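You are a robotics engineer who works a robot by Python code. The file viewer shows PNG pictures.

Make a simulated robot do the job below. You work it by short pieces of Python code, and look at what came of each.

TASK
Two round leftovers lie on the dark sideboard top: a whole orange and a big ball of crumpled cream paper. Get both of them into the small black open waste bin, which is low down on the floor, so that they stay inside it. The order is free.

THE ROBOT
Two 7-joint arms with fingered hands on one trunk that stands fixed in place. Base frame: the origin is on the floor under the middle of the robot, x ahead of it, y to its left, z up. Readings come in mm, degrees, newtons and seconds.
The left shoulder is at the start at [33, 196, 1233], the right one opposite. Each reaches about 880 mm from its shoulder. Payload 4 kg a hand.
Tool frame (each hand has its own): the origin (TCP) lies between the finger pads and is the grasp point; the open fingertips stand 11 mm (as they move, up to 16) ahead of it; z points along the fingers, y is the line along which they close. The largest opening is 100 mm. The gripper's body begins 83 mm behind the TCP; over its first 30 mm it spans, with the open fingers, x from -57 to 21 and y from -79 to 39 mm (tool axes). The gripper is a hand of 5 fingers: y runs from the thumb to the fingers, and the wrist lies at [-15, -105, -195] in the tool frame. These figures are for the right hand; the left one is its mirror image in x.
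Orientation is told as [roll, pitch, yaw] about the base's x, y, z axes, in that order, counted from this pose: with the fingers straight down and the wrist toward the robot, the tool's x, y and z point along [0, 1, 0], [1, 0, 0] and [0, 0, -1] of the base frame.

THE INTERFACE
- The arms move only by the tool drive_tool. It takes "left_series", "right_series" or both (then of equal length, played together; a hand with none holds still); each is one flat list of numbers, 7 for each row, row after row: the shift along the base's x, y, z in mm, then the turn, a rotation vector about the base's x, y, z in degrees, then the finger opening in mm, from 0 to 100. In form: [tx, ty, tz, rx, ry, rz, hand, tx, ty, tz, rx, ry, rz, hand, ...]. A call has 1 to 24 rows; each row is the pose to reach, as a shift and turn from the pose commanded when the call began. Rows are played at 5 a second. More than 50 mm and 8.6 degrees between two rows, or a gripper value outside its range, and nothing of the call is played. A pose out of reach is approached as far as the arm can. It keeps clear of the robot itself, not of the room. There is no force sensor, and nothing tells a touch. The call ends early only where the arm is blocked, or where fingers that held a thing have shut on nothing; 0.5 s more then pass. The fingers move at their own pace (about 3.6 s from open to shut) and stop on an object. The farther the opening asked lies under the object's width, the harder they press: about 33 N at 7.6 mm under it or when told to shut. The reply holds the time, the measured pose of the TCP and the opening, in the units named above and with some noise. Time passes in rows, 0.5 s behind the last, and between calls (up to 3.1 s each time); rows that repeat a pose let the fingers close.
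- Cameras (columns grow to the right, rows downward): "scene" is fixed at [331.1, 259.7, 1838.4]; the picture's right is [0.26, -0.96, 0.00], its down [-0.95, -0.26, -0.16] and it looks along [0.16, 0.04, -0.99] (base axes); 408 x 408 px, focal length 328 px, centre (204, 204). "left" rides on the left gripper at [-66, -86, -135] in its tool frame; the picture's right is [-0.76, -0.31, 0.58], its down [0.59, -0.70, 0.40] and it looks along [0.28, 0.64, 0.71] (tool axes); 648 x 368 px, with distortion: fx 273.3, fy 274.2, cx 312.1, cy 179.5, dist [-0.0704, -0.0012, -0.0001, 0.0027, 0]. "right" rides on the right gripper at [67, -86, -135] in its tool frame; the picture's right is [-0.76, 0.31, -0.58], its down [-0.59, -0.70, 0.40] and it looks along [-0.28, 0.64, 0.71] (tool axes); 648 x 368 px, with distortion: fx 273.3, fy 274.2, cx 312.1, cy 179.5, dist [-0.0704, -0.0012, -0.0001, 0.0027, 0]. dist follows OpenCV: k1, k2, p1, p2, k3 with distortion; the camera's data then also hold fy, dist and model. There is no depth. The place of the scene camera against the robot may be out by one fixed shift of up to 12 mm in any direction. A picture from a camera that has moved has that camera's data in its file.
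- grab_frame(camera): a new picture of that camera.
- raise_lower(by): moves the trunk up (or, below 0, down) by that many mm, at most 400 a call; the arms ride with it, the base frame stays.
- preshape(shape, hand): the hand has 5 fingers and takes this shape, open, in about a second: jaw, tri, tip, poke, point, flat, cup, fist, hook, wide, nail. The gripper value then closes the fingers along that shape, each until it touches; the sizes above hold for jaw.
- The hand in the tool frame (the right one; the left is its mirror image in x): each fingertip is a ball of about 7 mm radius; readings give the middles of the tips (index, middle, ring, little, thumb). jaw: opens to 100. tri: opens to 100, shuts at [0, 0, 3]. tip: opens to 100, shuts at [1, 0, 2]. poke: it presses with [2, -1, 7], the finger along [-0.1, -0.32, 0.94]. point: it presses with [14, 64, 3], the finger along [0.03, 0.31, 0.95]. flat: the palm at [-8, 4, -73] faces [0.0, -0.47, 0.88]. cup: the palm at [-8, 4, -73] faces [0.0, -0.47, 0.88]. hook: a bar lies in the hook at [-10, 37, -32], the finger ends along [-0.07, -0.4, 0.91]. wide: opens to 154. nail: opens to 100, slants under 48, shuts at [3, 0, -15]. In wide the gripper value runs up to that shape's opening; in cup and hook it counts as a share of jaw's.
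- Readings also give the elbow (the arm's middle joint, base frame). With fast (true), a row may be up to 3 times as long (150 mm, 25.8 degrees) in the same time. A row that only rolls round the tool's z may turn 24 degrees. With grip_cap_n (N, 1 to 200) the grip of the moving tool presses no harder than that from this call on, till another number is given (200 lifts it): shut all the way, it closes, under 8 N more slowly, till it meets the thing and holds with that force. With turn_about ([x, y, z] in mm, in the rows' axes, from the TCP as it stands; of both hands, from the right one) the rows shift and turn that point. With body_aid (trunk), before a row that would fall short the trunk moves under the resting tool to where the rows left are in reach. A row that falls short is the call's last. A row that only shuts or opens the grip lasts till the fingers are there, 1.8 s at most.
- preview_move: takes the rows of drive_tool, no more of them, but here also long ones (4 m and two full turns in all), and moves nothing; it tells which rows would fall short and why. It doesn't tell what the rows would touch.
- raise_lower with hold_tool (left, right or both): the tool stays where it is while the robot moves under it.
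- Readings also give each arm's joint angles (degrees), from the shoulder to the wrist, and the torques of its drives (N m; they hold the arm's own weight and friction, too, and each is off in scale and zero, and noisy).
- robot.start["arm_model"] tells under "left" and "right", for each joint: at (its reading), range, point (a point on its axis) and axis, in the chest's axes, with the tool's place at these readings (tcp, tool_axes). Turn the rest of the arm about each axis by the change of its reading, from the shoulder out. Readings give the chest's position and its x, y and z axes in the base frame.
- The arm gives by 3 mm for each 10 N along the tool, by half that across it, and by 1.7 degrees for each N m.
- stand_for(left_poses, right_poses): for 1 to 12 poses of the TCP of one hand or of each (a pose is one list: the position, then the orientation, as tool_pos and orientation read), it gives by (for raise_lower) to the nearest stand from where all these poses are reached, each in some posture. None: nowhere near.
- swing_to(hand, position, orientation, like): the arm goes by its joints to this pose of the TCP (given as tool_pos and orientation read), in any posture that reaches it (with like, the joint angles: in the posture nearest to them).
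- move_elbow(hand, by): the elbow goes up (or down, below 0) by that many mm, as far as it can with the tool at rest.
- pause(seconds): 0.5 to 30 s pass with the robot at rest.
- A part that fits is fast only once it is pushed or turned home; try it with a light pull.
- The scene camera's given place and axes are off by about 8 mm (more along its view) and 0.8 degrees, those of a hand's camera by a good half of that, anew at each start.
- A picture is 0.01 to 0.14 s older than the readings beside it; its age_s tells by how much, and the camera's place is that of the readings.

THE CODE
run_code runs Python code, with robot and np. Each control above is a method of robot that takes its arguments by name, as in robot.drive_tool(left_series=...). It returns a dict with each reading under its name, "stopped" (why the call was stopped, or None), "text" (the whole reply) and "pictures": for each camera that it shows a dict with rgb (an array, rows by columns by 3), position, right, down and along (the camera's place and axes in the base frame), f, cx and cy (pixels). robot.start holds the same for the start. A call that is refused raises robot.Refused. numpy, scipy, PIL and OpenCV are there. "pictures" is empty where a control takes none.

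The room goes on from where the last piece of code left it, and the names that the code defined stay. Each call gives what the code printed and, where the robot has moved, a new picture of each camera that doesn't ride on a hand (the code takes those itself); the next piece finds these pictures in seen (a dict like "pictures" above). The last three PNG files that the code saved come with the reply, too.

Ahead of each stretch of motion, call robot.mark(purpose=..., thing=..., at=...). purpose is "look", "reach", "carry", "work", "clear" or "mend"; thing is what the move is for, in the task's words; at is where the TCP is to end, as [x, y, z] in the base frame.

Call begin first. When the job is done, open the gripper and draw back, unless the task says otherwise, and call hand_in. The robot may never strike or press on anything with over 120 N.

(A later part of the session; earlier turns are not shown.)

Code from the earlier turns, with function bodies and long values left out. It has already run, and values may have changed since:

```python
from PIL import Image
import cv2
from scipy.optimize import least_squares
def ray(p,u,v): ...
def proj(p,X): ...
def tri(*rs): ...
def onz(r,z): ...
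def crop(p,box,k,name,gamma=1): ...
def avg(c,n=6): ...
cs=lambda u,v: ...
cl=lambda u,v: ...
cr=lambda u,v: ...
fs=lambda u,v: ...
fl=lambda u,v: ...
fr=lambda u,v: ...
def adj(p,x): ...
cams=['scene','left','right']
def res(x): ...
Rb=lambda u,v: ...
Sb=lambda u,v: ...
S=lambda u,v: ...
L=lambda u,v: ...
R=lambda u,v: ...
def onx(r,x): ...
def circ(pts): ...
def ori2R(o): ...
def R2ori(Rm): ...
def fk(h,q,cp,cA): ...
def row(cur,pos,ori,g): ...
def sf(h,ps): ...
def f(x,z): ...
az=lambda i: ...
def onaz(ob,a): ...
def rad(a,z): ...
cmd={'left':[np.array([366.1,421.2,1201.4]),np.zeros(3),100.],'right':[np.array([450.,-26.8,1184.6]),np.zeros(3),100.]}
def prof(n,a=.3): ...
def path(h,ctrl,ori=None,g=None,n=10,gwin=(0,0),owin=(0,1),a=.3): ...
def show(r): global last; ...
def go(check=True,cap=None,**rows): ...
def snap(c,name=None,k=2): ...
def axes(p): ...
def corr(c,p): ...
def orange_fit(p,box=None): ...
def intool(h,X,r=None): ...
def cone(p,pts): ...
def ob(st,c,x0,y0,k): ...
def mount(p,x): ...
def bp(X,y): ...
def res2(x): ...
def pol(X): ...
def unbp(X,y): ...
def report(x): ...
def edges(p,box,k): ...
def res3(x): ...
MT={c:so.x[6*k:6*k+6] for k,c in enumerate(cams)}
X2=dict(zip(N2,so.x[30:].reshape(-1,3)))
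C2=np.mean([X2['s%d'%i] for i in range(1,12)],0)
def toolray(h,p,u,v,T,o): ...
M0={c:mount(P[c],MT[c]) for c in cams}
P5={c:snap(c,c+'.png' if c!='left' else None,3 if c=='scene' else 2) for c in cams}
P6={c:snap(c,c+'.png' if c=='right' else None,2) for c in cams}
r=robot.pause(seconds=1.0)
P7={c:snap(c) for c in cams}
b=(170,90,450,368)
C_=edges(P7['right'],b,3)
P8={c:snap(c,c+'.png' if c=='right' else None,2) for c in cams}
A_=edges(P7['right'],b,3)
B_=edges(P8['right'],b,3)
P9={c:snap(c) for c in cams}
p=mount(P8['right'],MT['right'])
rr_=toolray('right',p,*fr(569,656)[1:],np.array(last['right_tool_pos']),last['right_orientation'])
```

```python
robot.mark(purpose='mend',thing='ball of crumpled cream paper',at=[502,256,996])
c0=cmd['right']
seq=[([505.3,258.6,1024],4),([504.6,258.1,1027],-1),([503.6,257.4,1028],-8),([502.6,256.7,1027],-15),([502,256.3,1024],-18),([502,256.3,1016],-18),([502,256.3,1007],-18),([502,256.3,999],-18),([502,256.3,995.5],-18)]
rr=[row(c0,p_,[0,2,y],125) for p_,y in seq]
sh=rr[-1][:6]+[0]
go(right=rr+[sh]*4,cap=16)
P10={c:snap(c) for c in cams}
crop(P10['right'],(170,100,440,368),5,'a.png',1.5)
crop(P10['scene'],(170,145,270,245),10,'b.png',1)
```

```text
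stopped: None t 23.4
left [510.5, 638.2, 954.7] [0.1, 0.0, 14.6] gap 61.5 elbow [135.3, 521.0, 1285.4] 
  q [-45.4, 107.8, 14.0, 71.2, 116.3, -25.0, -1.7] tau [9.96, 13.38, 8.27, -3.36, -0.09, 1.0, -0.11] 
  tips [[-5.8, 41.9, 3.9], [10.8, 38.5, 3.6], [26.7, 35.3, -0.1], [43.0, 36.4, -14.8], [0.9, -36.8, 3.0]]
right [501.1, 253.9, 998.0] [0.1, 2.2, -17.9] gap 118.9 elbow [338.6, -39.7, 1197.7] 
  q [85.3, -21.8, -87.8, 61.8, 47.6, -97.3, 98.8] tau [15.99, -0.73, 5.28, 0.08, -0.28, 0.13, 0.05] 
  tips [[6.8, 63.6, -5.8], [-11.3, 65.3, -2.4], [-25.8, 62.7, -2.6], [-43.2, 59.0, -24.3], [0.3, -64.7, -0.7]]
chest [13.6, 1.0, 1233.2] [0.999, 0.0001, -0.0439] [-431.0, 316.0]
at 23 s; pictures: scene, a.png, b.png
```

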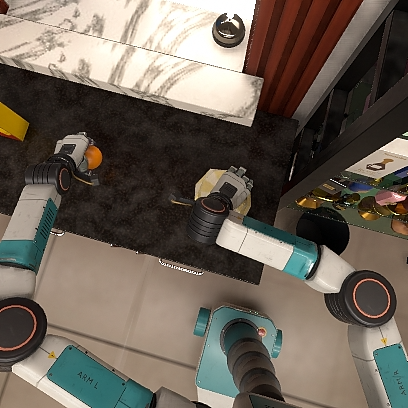

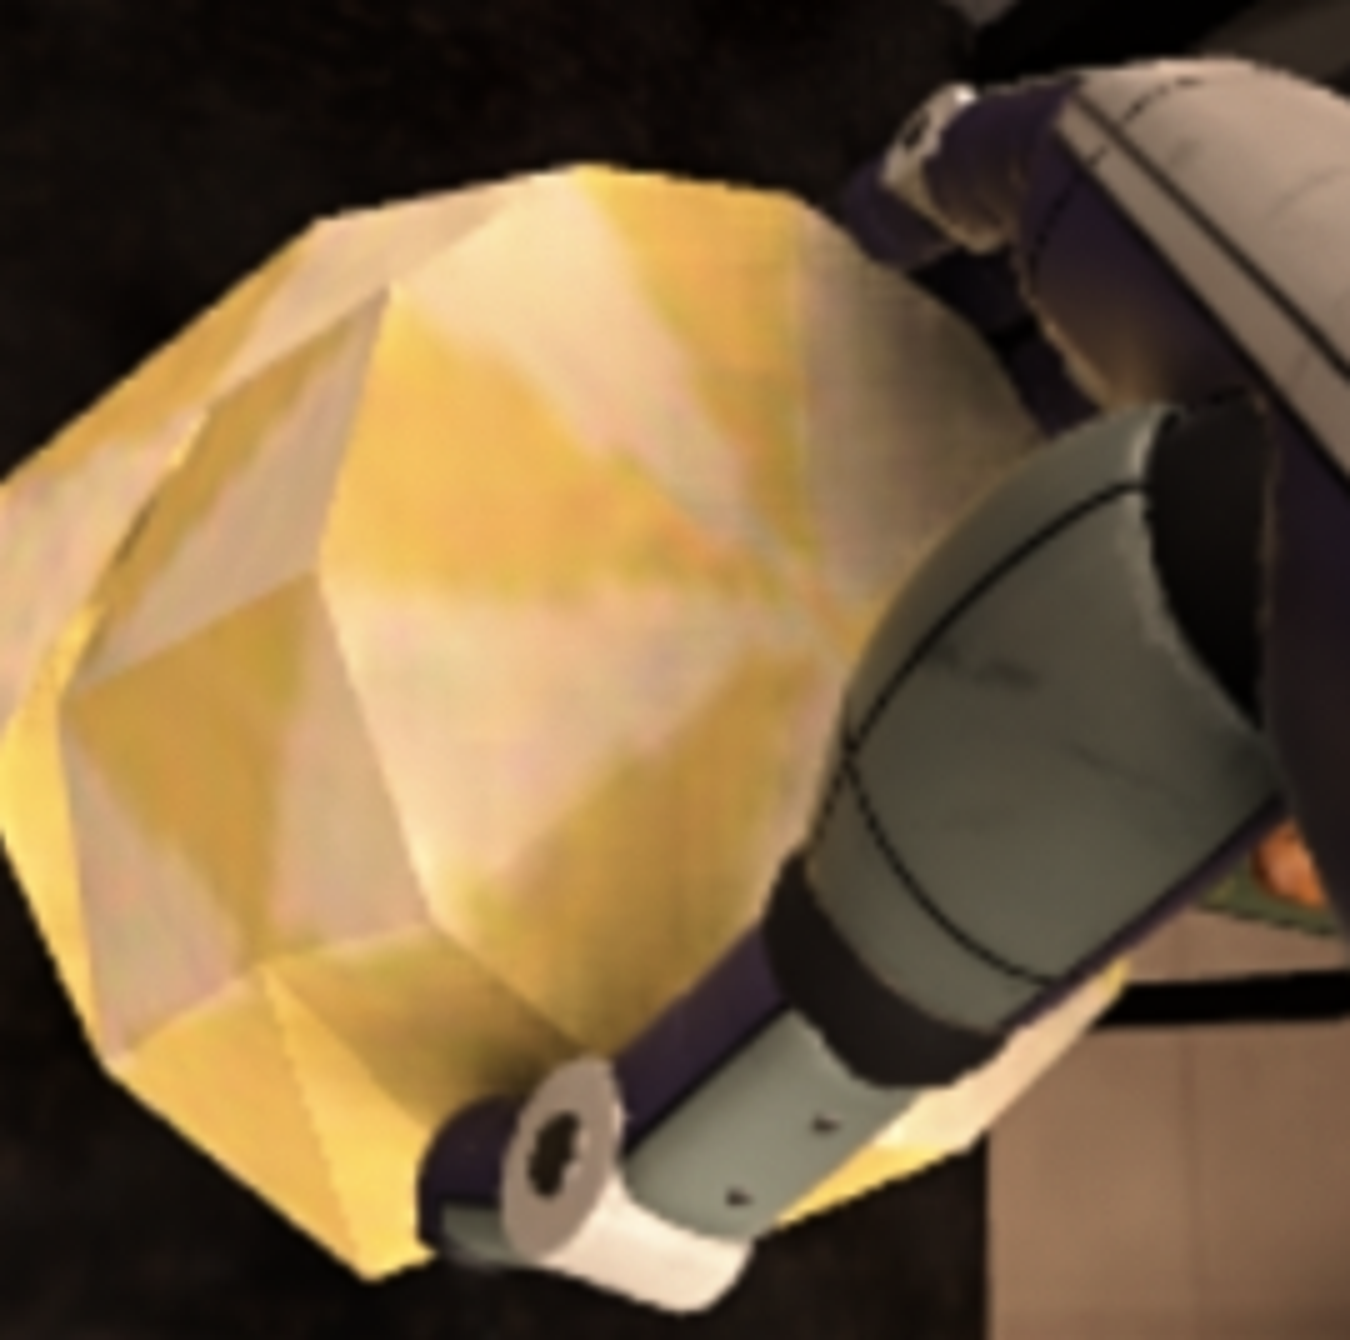

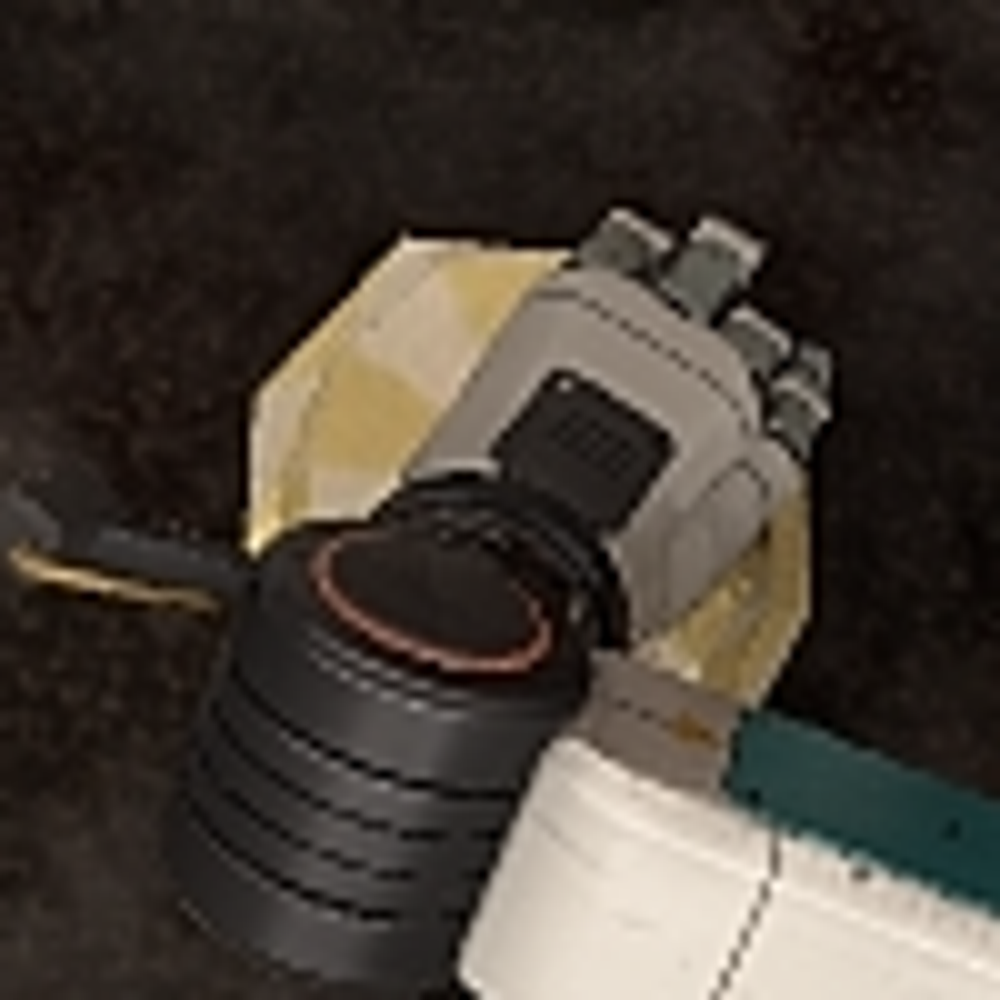

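```python
robot.mark(purpose='carry',thing='ball of crumpled cream paper',at=[500,250,1025])
try: go(right=path('right',[[501.5,255,1012],[500,250,1025]],n=6))
except RuntimeError as e: print('stop',str(e)[:200])
P11={c:snap(c,c+'.png' if c=='right' else None,2) for c in cams}
b=(130,90,450,368)
A_=edges(P10['right'],b,3);B_=edges(P11['right'],b,3)
Image.fromarray(np.dstack([A_,B_,B_])).save('a.png')
```

```text
stopped: None t 25.1
left [510.8, 638.3, 954.3] [0.1, 0.1, 14.6] gap 61.5 elbow [135.3, 521.0, 1285.4] 
  q [-45.2, 107.8, 13.9, 71.2, 116.2, -25.1, -1.6] tau [10.16, 13.24, 8.38, -3.59, -0.05, 0.98, -0.13] 
  tips [[-5.8, 41.9, 3.9], [10.8, 38.5, 3.6], [26.7, 35.3, -0.1], [43.0, 36.4, -14.8], [0.9, -36.8, 3.0]]
right [499.9, 251.3, 1023.8] [0.0, 2.2, -17.9] gap 101.5 elbow [342.9, -50.5, 1224.6] 
  q [90.8, -20.5, -89.4, 64.6, 53.9, -97.6, 100.6] tau [18.39, -0.86, 6.98, -0.45, -0.67, 0.21, 0.07] 
  tips [[7.6, 59.1, -2.8], [-10.8, 59.4, 1.7], [-26.8, 58.0, 0.1], [-43.2, 53.9, -20.7], [-0.2, -54.6, 2.1]]
chest [15.2, 1.1, 1233.7] [0.999, 0.0001, -0.0446] [-431.0, 316.0]
at 25 s; pictures: scene, right.png, a.png
```

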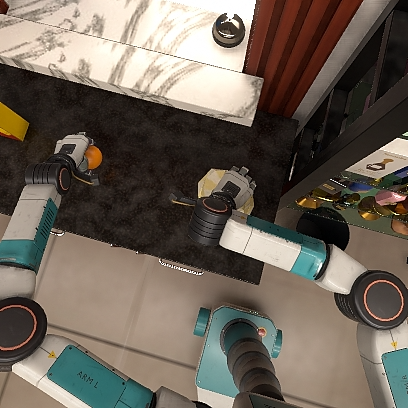

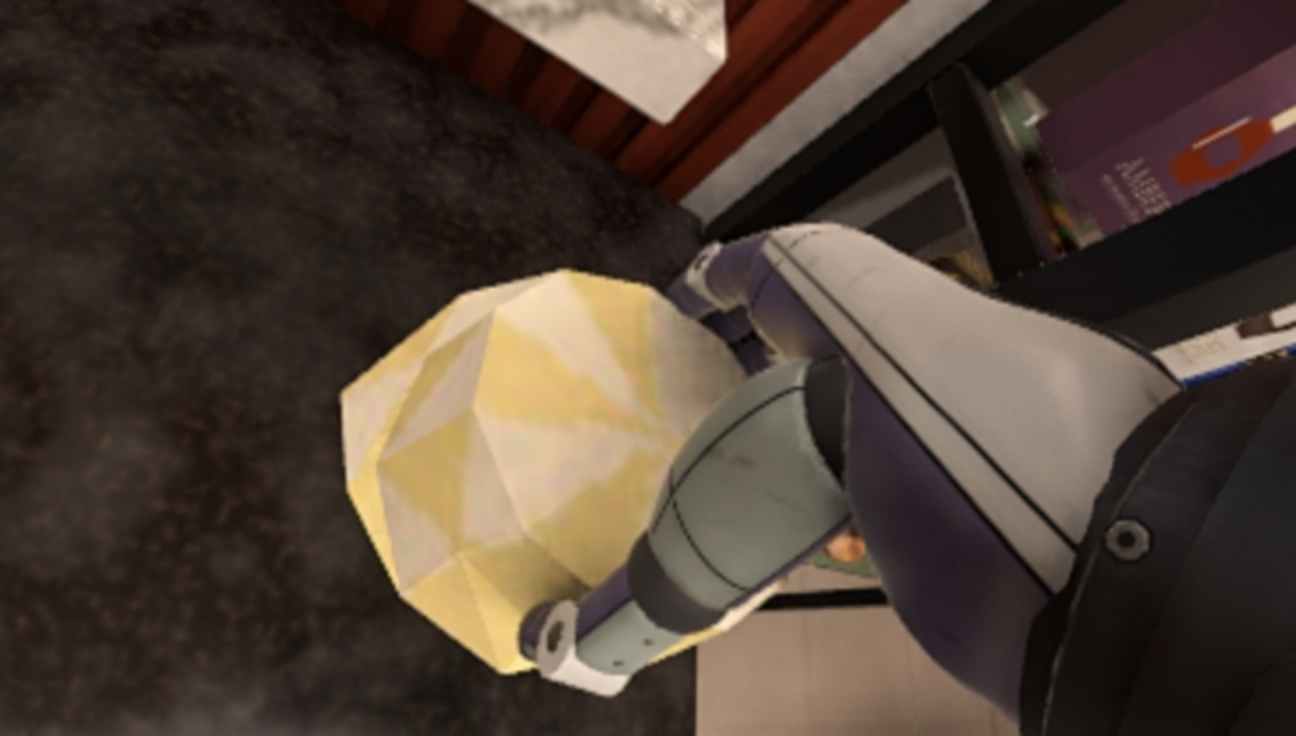

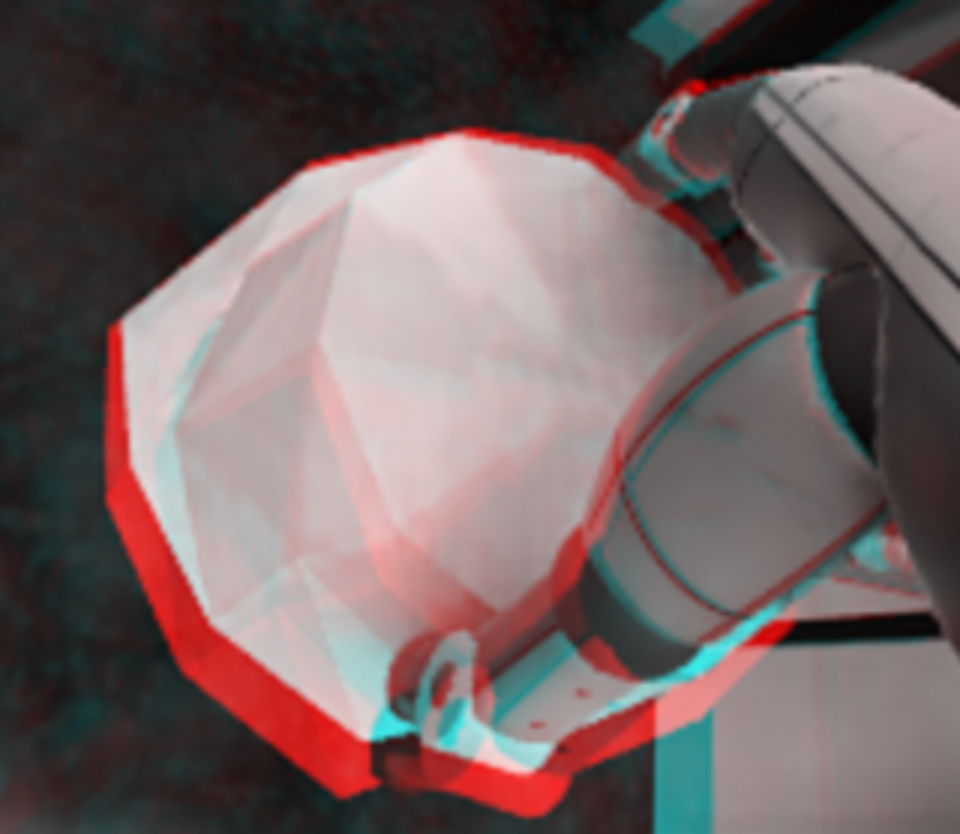

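```python
P12={c:snap(c) for c in cams}
A_=edges(P11['right'],b,3);B_=edges(P12['right'],b,3)
Image.fromarray(np.dstack([A_,B_,B_])).save('a.png')
def ballfit(pp,T,o,d):
    p=mount(pp,MT['right']);Rm=ori2R(o);ns=list(d)
    Y=np.array([X2[n]-C2 for n in ns])@ori2R([0,0,-18])
    uv=np.array([d[n] for n in ns])
    def f(x):
        Z=Y@cv2.Rodrigues(np.radians(x[3:6]))[0].T;Z=Z*[1+x[7]/100,1+x[6]/100,1+x[8]/100]+x[:3]
        return np.r_[(proj(p,Z@Rm.T+T)-uv).ravel(),x[7:]/1.]
    r=least_squares(f,np.r_[0,0,-20,np.zeros(6)]);return r.x,r.cost
a10=lambda u,v:ob(0,'right',170,100,5)(u,v)[2:]
print(ballfit(P10['right'],[501.1,253.9,998.0],[.1,2.2,-17.9],{n:a10(*v) for n,v in dict(c=(820,605),s1=(580,165),s2=(795,192),s11=(392,285),s10=(320,568),s9=(432,922),t9=(262,965),t10=(60,705),u9=(108,1072),u8=(370,1280)).items()}))
print(ballfit(P11['right'],[499.9,251.3,1023.8],[0,2.2,-17.9],{n:fr(*v)[1:] for n,v in dict(c=(665,437),s1=(563,269),s2=(650,285),s11=(494,308),s10=(473,408),s9=(525,533),t9=(458,556),t10=(380,463),u9=(401,594),u8=(505,674),u10=(348,488),u11=(341,394)).items()}))
```

```text
(array([ -0.2,  -2.1, -21.7,  -1.7,  -1.2,  -1.7,  -6.5,  -1.1,   1.1]), np.float64(11.831741414315411))
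(array([ -2.9,   1.1, -20.4,  -3.3,  -1.2,  -2.1, -18.5,   0.6,  -0.6]), np.float64(24.85647158008545))
at 25 s; pictures: a.png
```

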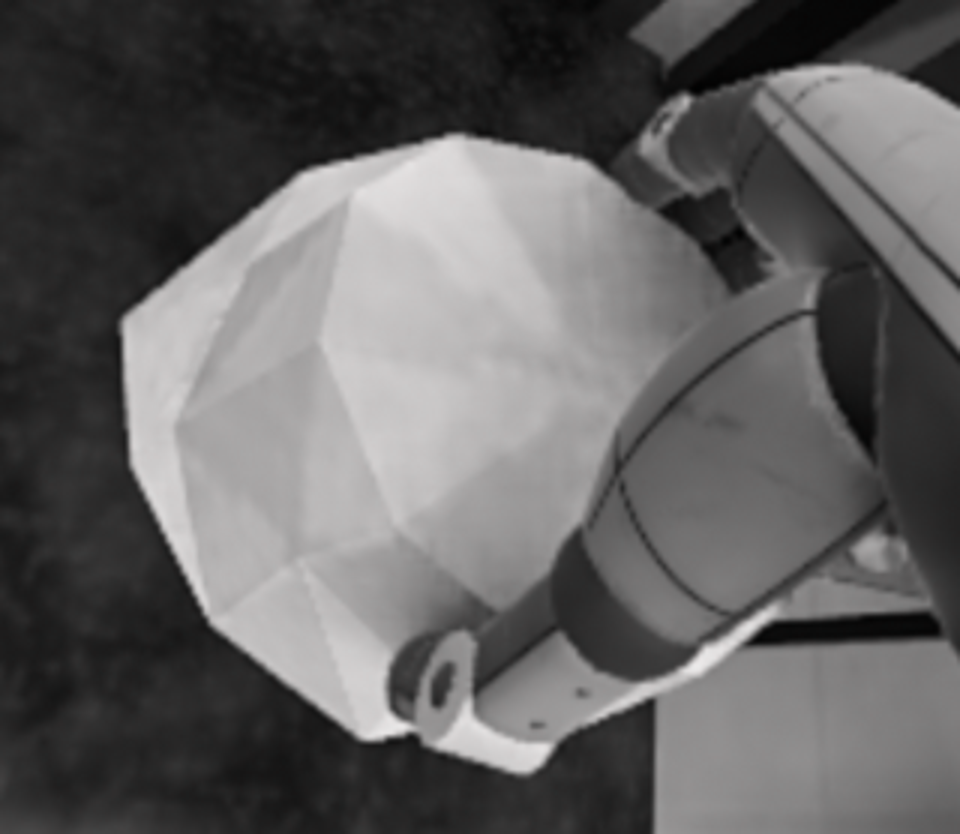

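```python
cmd['left']=[np.array([510.5,637.4,954.3]),np.array([0.1,0,14.6]),0.]
robot.mark(purpose='carry',thing='ball of crumpled cream paper toward the waste bin (right hand); orange to within the right hand\'s reach (left hand)',at=[435,-220,900])
rr=path('right',[[445,200,1050],[430,-20,1050],[435,-190,1010],[435,-220,900]],[0,0,0],n=18,owin=(0,.45))
ll=path('left',[[480,500,975],[440,280,975],[440,280,910.5]],[0,0,-15],n=18)
go(left=ll,right=rr)
P13={c:snap(c,c+'.png',3 if c=='scene' else 2) for c in cams}
```

```text
stopped: None t 29.1
left [440.7, 278.9, 911.2] [-0.1, 0.0, -15.0] gap 61.9 elbow [169.1, 505.1, 1302.4] 
  q [-50.7, 114.2, 20.2, 125.6, 34.2, -31.3, 74.9] tau [9.09, 7.98, 6.63, -0.45, -0.45, 0.14, -0.22] 
  tips [[-5.8, 41.9, 3.9], [10.8, 38.5, 3.6], [26.7, 35.3, -0.1], [43.0, 36.4, -14.8], [0.0, -36.3, 3.2]]
right [433.1, -219.2, 899.1] [0.0, 0.4, 0.1] gap 95.4 elbow [187.4, -500.7, 1187.4] 
  q [78.1, 67.7, -102.1, 131.2, 31.0, -64.3, 80.4] tau [11.84, 2.78, 7.24, 1.45, -0.6, 0.34, 0.1] 
  tips [[6.1, 53.3, 0.0], [-11.0, 53.1, 3.3], [-26.9, 51.7, 1.5], [-43.1, 48.7, -18.3], [-0.8, -50.7, 3.4]]
chest [13.4, 1.1, 1234.9] [0.999, 0.0001, -0.0439] [-431.0, 316.0]
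at 29 s; pictures: scene, scene.png, left.png, right.png
```

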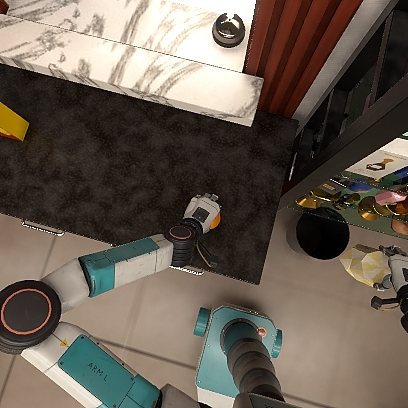

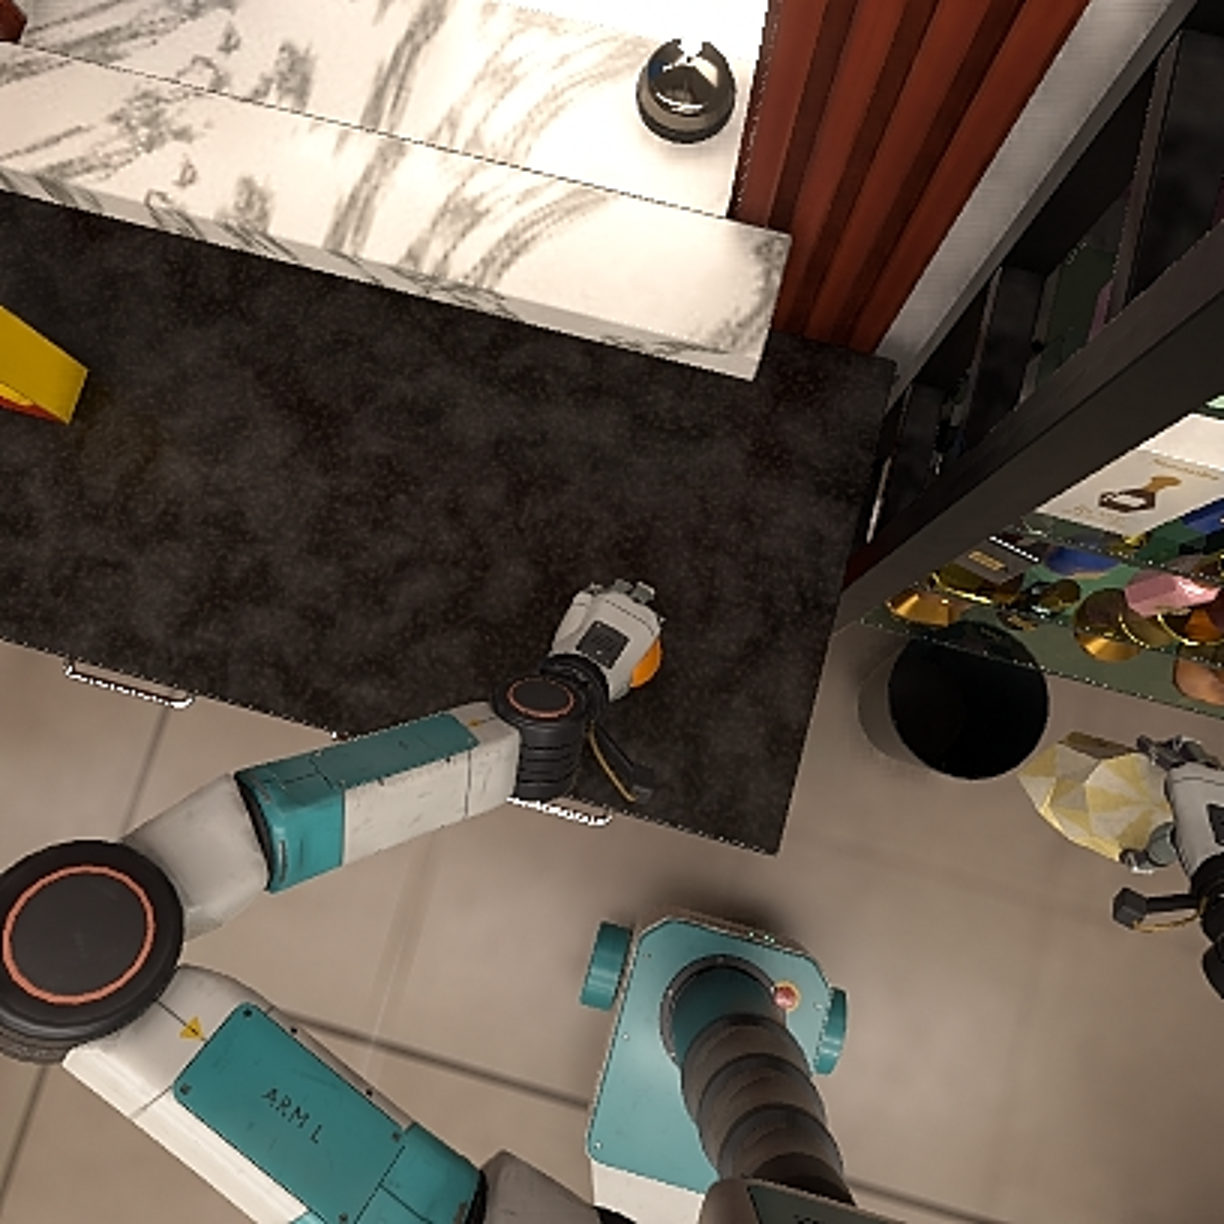

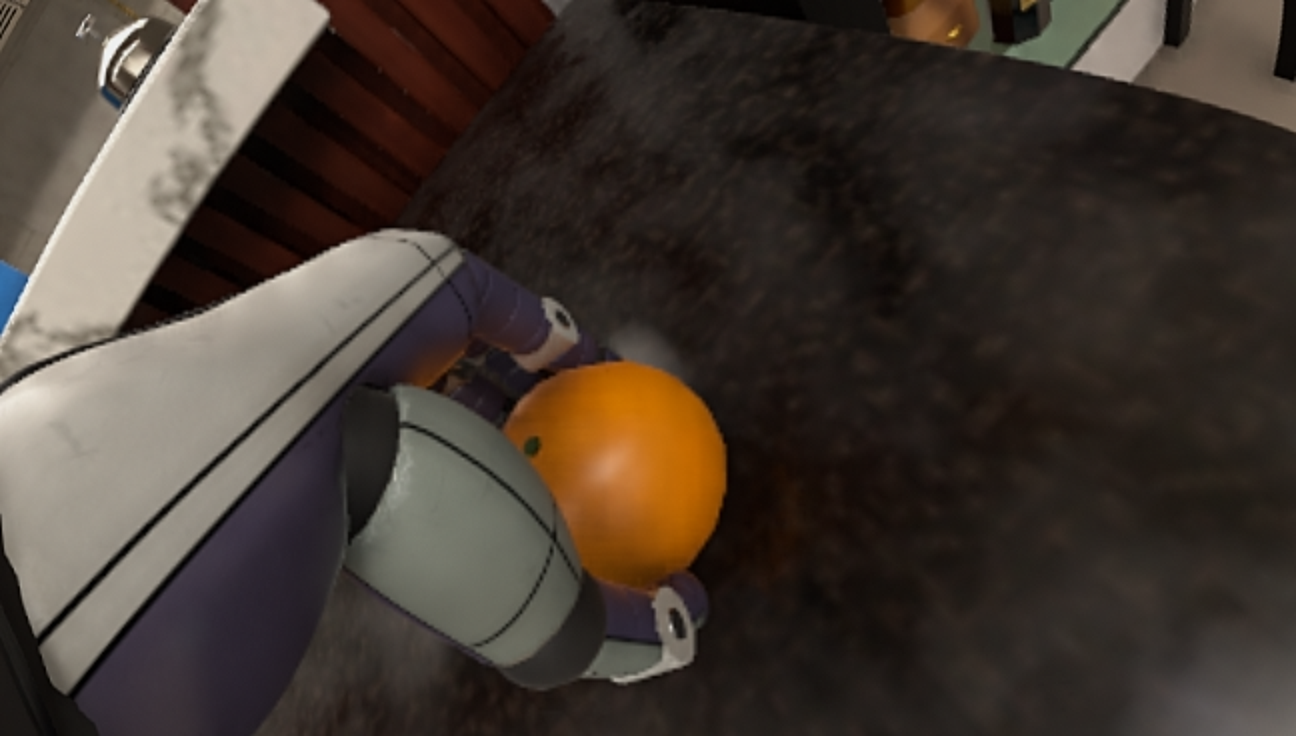

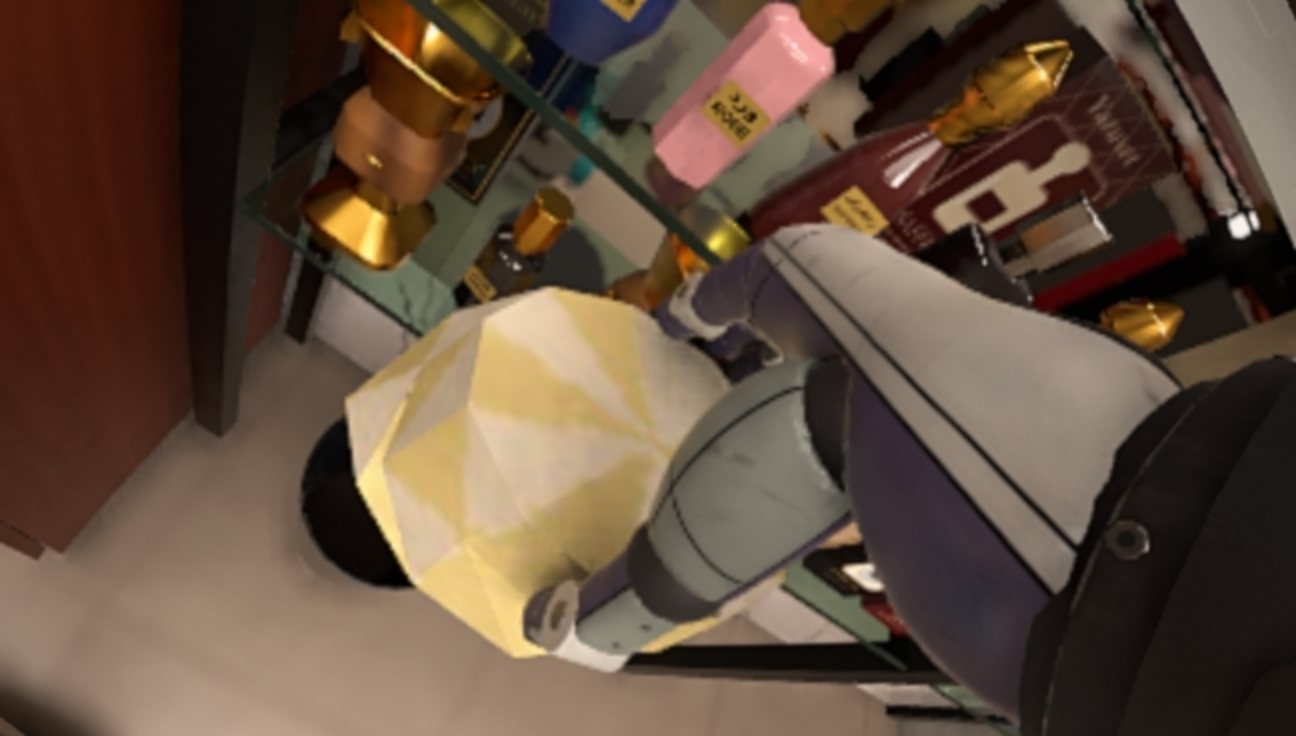

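```python
print(ballfit(P13['right'],last['right_tool_pos'],last['right_orientation'],{n:fr(*v)[1:] for n,v in dict(c=(655,445),s1=(552,287),s2=(638,305),s11=(485,319),s10=(471,408),s9=(524,523),t9=(463,544),t10=(385,456),u9=(409,580),u8=(515,657),u10=(355,480),u11=(345,396)).items()}))
p13=mount(P13['right'],MT['right'])
R13=lambda u,v:ray(p13,*fr(u,v)[1:])
Rb=lambda u,v:ray(M0['right'],(u+.5)/6-.5+120,(v+.5)/6-.5+180)
Sb=lambda u,v:ray(M0['scene'],(u+.5)/8-.5+260,(v+.5)/8-.5+160)
rimS=[Sb(*p) for p in [(290,570),(330,440),(510,378),(660,450),(714,600),(660,740),(515,798),(350,725)]]
rimR=[Rb(*p) for p in [(416,710),(470,560),(625,483),(770,550),(813,690),(750,845),(600,911),(460,845)]]
rim13=[R13(*p) for p in [(343,415),(316,446),(302,490),(310,533),(345,574),(400,588)]]
for z in (270,290,310): print(z,circ([onz(r,z) for r in rimS]),circ([onz(r,z) for r in rimR]),circ([onz(r,z) for r in rim13]))
print('leg',onz(R13(220,437),0),onz(Rb(170,528),0))
print('shelf corner',tri(R13(243,206),Rb(383,268)))
for x in (570,585,600): print(x,[onx(r,x) for r in (R13(243,212),R13(420,340),Rb(375,315),Rb(1010,695),Sb(860,550))],'2nd',[onx(r,x) for r in (R13(415,0),R13(715,262),Rb(530,100),Rb(1180,515))])
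```

```text
(array([ -4.4,   0.8, -13.8,  -4.5,  -1.7,  -1.9, -27.2,   2.1,  -2.2]), np.float64(33.5132983210298))
270 (array([ 581. , -241.9]), np.float64(125.58045312745598)) (array([ 585.9, -240.6]), np.float64(124.04023197146769)) (array([ 589.9, -238.3]), np.float64(129.35688423148903))
290 (array([ 577.9, -235.6]), np.float64(123.97115841840966)) (array([ 581.7, -235.2]), np.float64(121.68490626093599)) (array([ 583.5, -236. ]), np.float64(125.98993768680364))
310 (array([ 574.9, -229.3]), np.float64(122.36186370936457)) (array([ 577.4, -229.9]), np.float64(119.32958055040562)) (array([ 577.1, -233.8]), np.float64(122.62299114212222))
leg [583.2  32.3   0. ] [585.1  32.1   0. ]
shelf corner (array([603.3,  30. , 611.5]), [5.8, 5.8])
570 [array([570. ,  11.5, 650.8]), array([ 570. , -142.9,  650.5]), array([570. ,  20.8, 675. ]), array([ 570. , -282.7,  677.9]), array([ 570. , -249.6,  702.7])] 2nd [array([570. , -55.9, 882.5]), array([ 570. , -238.1,  883.2]), array([570. ,  27. , 897.5]), array([ 570. , -201.8,  905.8])]
585 [array([585. ,  22.4, 625.1]), array([ 585. , -142.3,  624.8]), array([585. ,  19.4, 628.3]), array([ 585. , -305.9,  631.4]), array([ 585. , -282.9,  627.5])] 2nd [array([585. , -49.5, 872.2]), array([ 585. , -243.8,  872.9]), array([585. ,  26. , 866.8]), array([ 585. , -219.2,  875.7])]
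600 [array([600. ,  33.4, 599.4]), array([ 600. , -141.6,  599. ]), array([600. ,  18. , 581.5]), array([ 600. , -329.2,  584.9]), array([ 600. , -316.3,  552.3])] 2nd [array([600. , -43. , 861.9]), array([ 600. , -249.4,  862.6]), array([600. ,  25.1, 836.1]), array([ 600. , -236.6,  845.6])]
at 29 s; pictures: none, as the robot has not moved
```

```python
robot.mark(purpose='carry',thing='ball of crumpled cream paper down to the waste bin (the left hand lets go of the orange and draws back)',at=[460,-232,700])
l2=path('left',[[440,280,1020],[390,480,1215]],[0,0,0],g=98,n=12,owin=(.2,1))
ll=np.vstack([[[0,0,0,0,0,0,98]]*6,l2])
rr=path('right',[[440,-225,800],[460,-232,700]],n=18)
go(left=ll,right=rr)
P14={c:snap(c,c+'.png' if c!='left' else None,3 if c=='scene' else 2) for c in cams}
A_=edges(P13['right'],b,3);B_=edges(P14['right'],b,3)
Image.fromarray(np.dstack([A_,B_,B_])).save('a.png')
print(onz(orange_fit(mount(P14['scene'],MT['scene']),(150,170,260,270))[0],914))
```

```text
stopped: None t 33.2
left [387.7, 480.5, 1214.4] [0.0, -0.1, -0.2] gap 99.3 elbow [-36.4, 474.9, 1424.6] 
  q [29.9, 128.0, -26.4, 110.3, 122.7, -47.4, 1.1] tau [2.48, 13.62, 8.23, -3.96, -0.21, 0.87, -0.08] 
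  tips [[-5.2, 55.5, 0.6], [11.0, 56.0, 4.7], [26.6, 57.2, 1.4], [42.9, 52.3, -20.4], [-0.2, -56.2, 3.0]]
right [459.9, -232.5, 701.5] [0.0, -0.2, 0.1] gap 95.8 elbow [216.7, -451.2, 1095.8] 
  q [57.5, 53.4, -105.2, 100.8, 7.7, -45.7, 93.7] tau [13.06, 4.93, 6.23, 2.12, -0.54, 0.13, 0.14] 
  tips [[5.3, 55.2, -0.6], [-11.0, 53.1, 3.3], [-27.8, 49.7, 0.7], [-43.1, 48.7, -18.3], [0.4, -50.2, 4.1]]
chest [13.6, 1.3, 1234.4] [0.999, 0.0001, -0.0442] [-431.0, 316.0]
[440.9 281.4 914. ]
at 33 s; pictures: scene, scene.png, right.png, a.png
```

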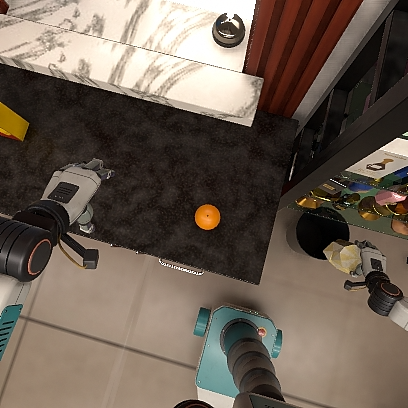

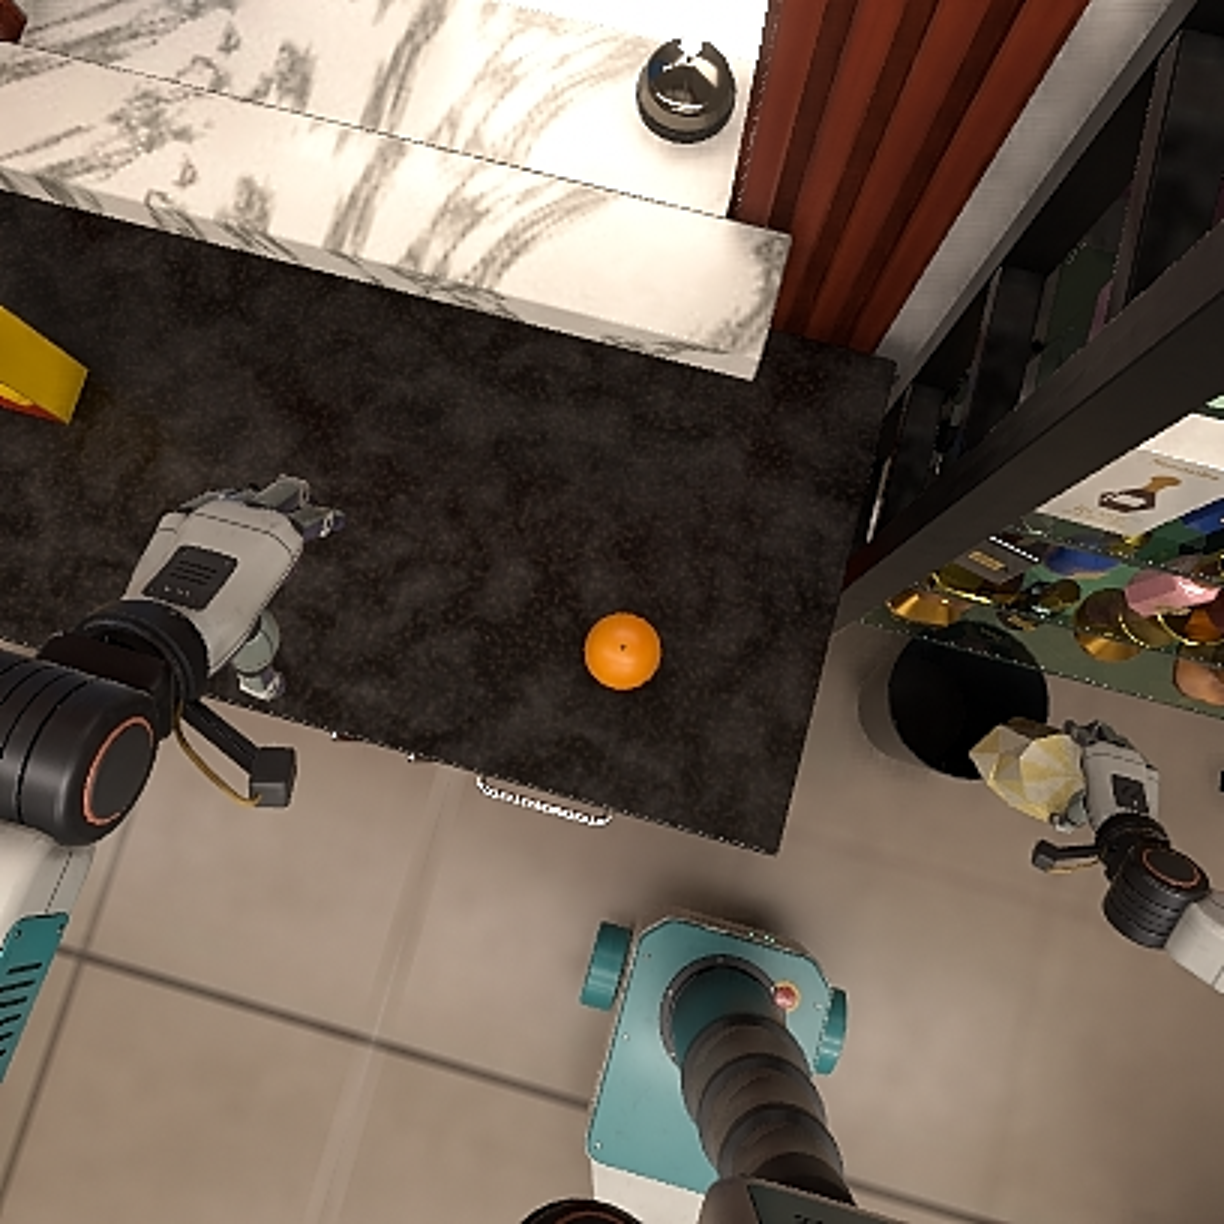

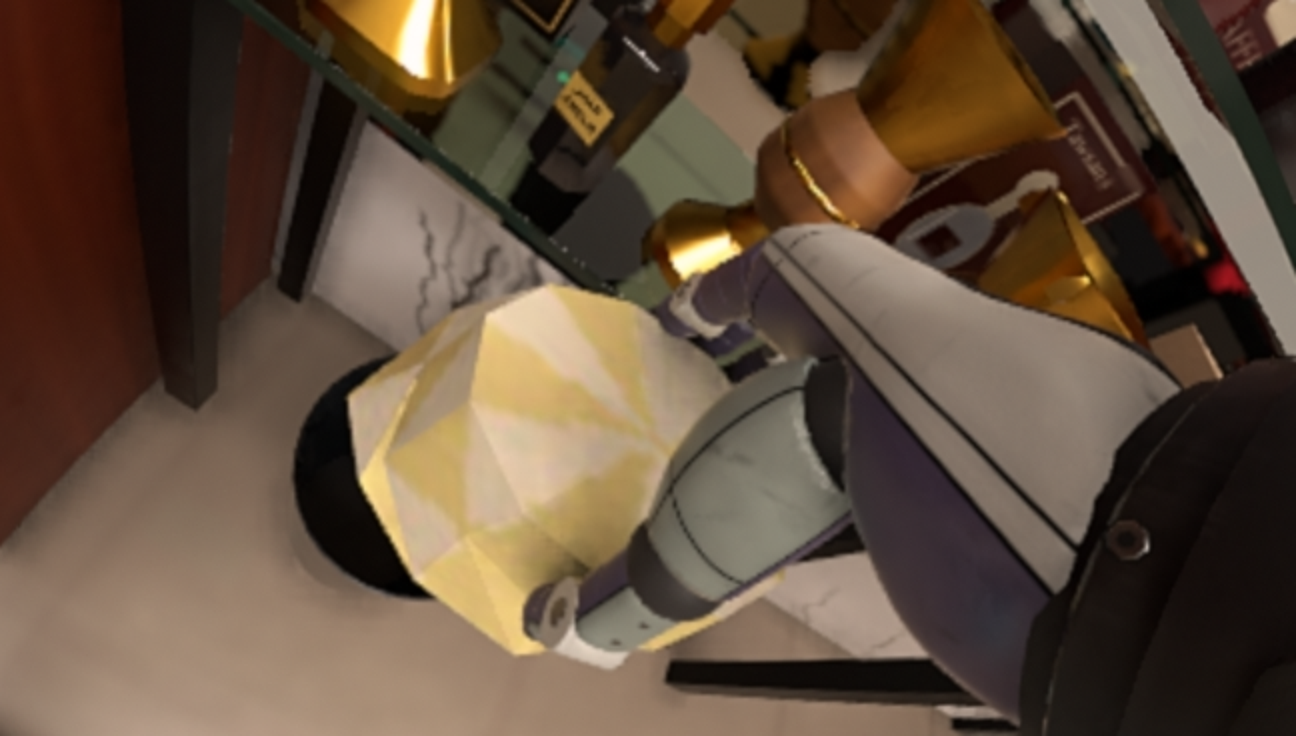

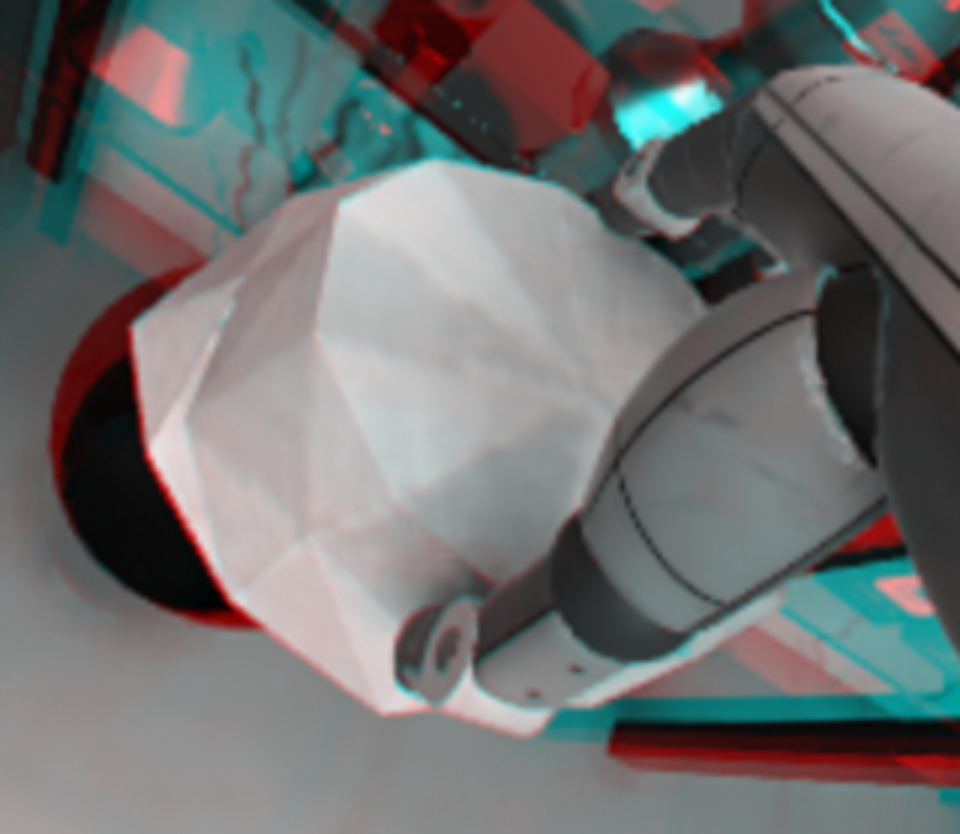

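```python
robot.mark(purpose='carry',thing='ball of crumpled cream paper',at=[460,-232,470])
r=robot.raise_lower(by=-230);show(r)
P15={c:snap(c,c+'.png',3 if c=='scene' else 2) for c in cams}
```

```text
stopped: None t 36.5
left [390.0, 480.0, 986.0] [0.1, -0.3, -0.1] gap 99.3 elbow [-27.2, 500.2, 1118.1] 
  q [64.6, 121.0, -36.2, 116.1, 111.5, -61.9, 6.6] tau [0.12, 9.39, 8.38, -3.24, -0.24, 0.86, -0.12] 
  tips [[-5.2, 55.5, 0.6], [11.0, 56.0, 4.7], [26.6, 57.2, 1.4], [42.9, 52.3, -20.4], [-0.2, -56.2, 3.0]]
right [459.3, -233.6, 471.3] [0.1, 0.5, 0.0] gap 93.6 elbow [142.2, -456.3, 778.7] 
  q [22.8, 52.9, -52.6, 109.1, 6.2, -52.1, 64.7] tau [8.9, 7.85, 5.46, 4.02, -0.54, 0.66, 0.15] 
  tips [[5.5, 54.4, -0.3], [-12.1, 52.9, 3.7], [-28.0, 49.0, 1.5], [-43.1, 48.7, -18.3], [-1.0, -50.1, 4.5]]
chest [64.6, -0.8, 1004.9] [0.9768, 0.0001, -0.2142] [-201.0, 546.0]
at 37 s; pictures: scene, scene.png, left.png, right.png
```

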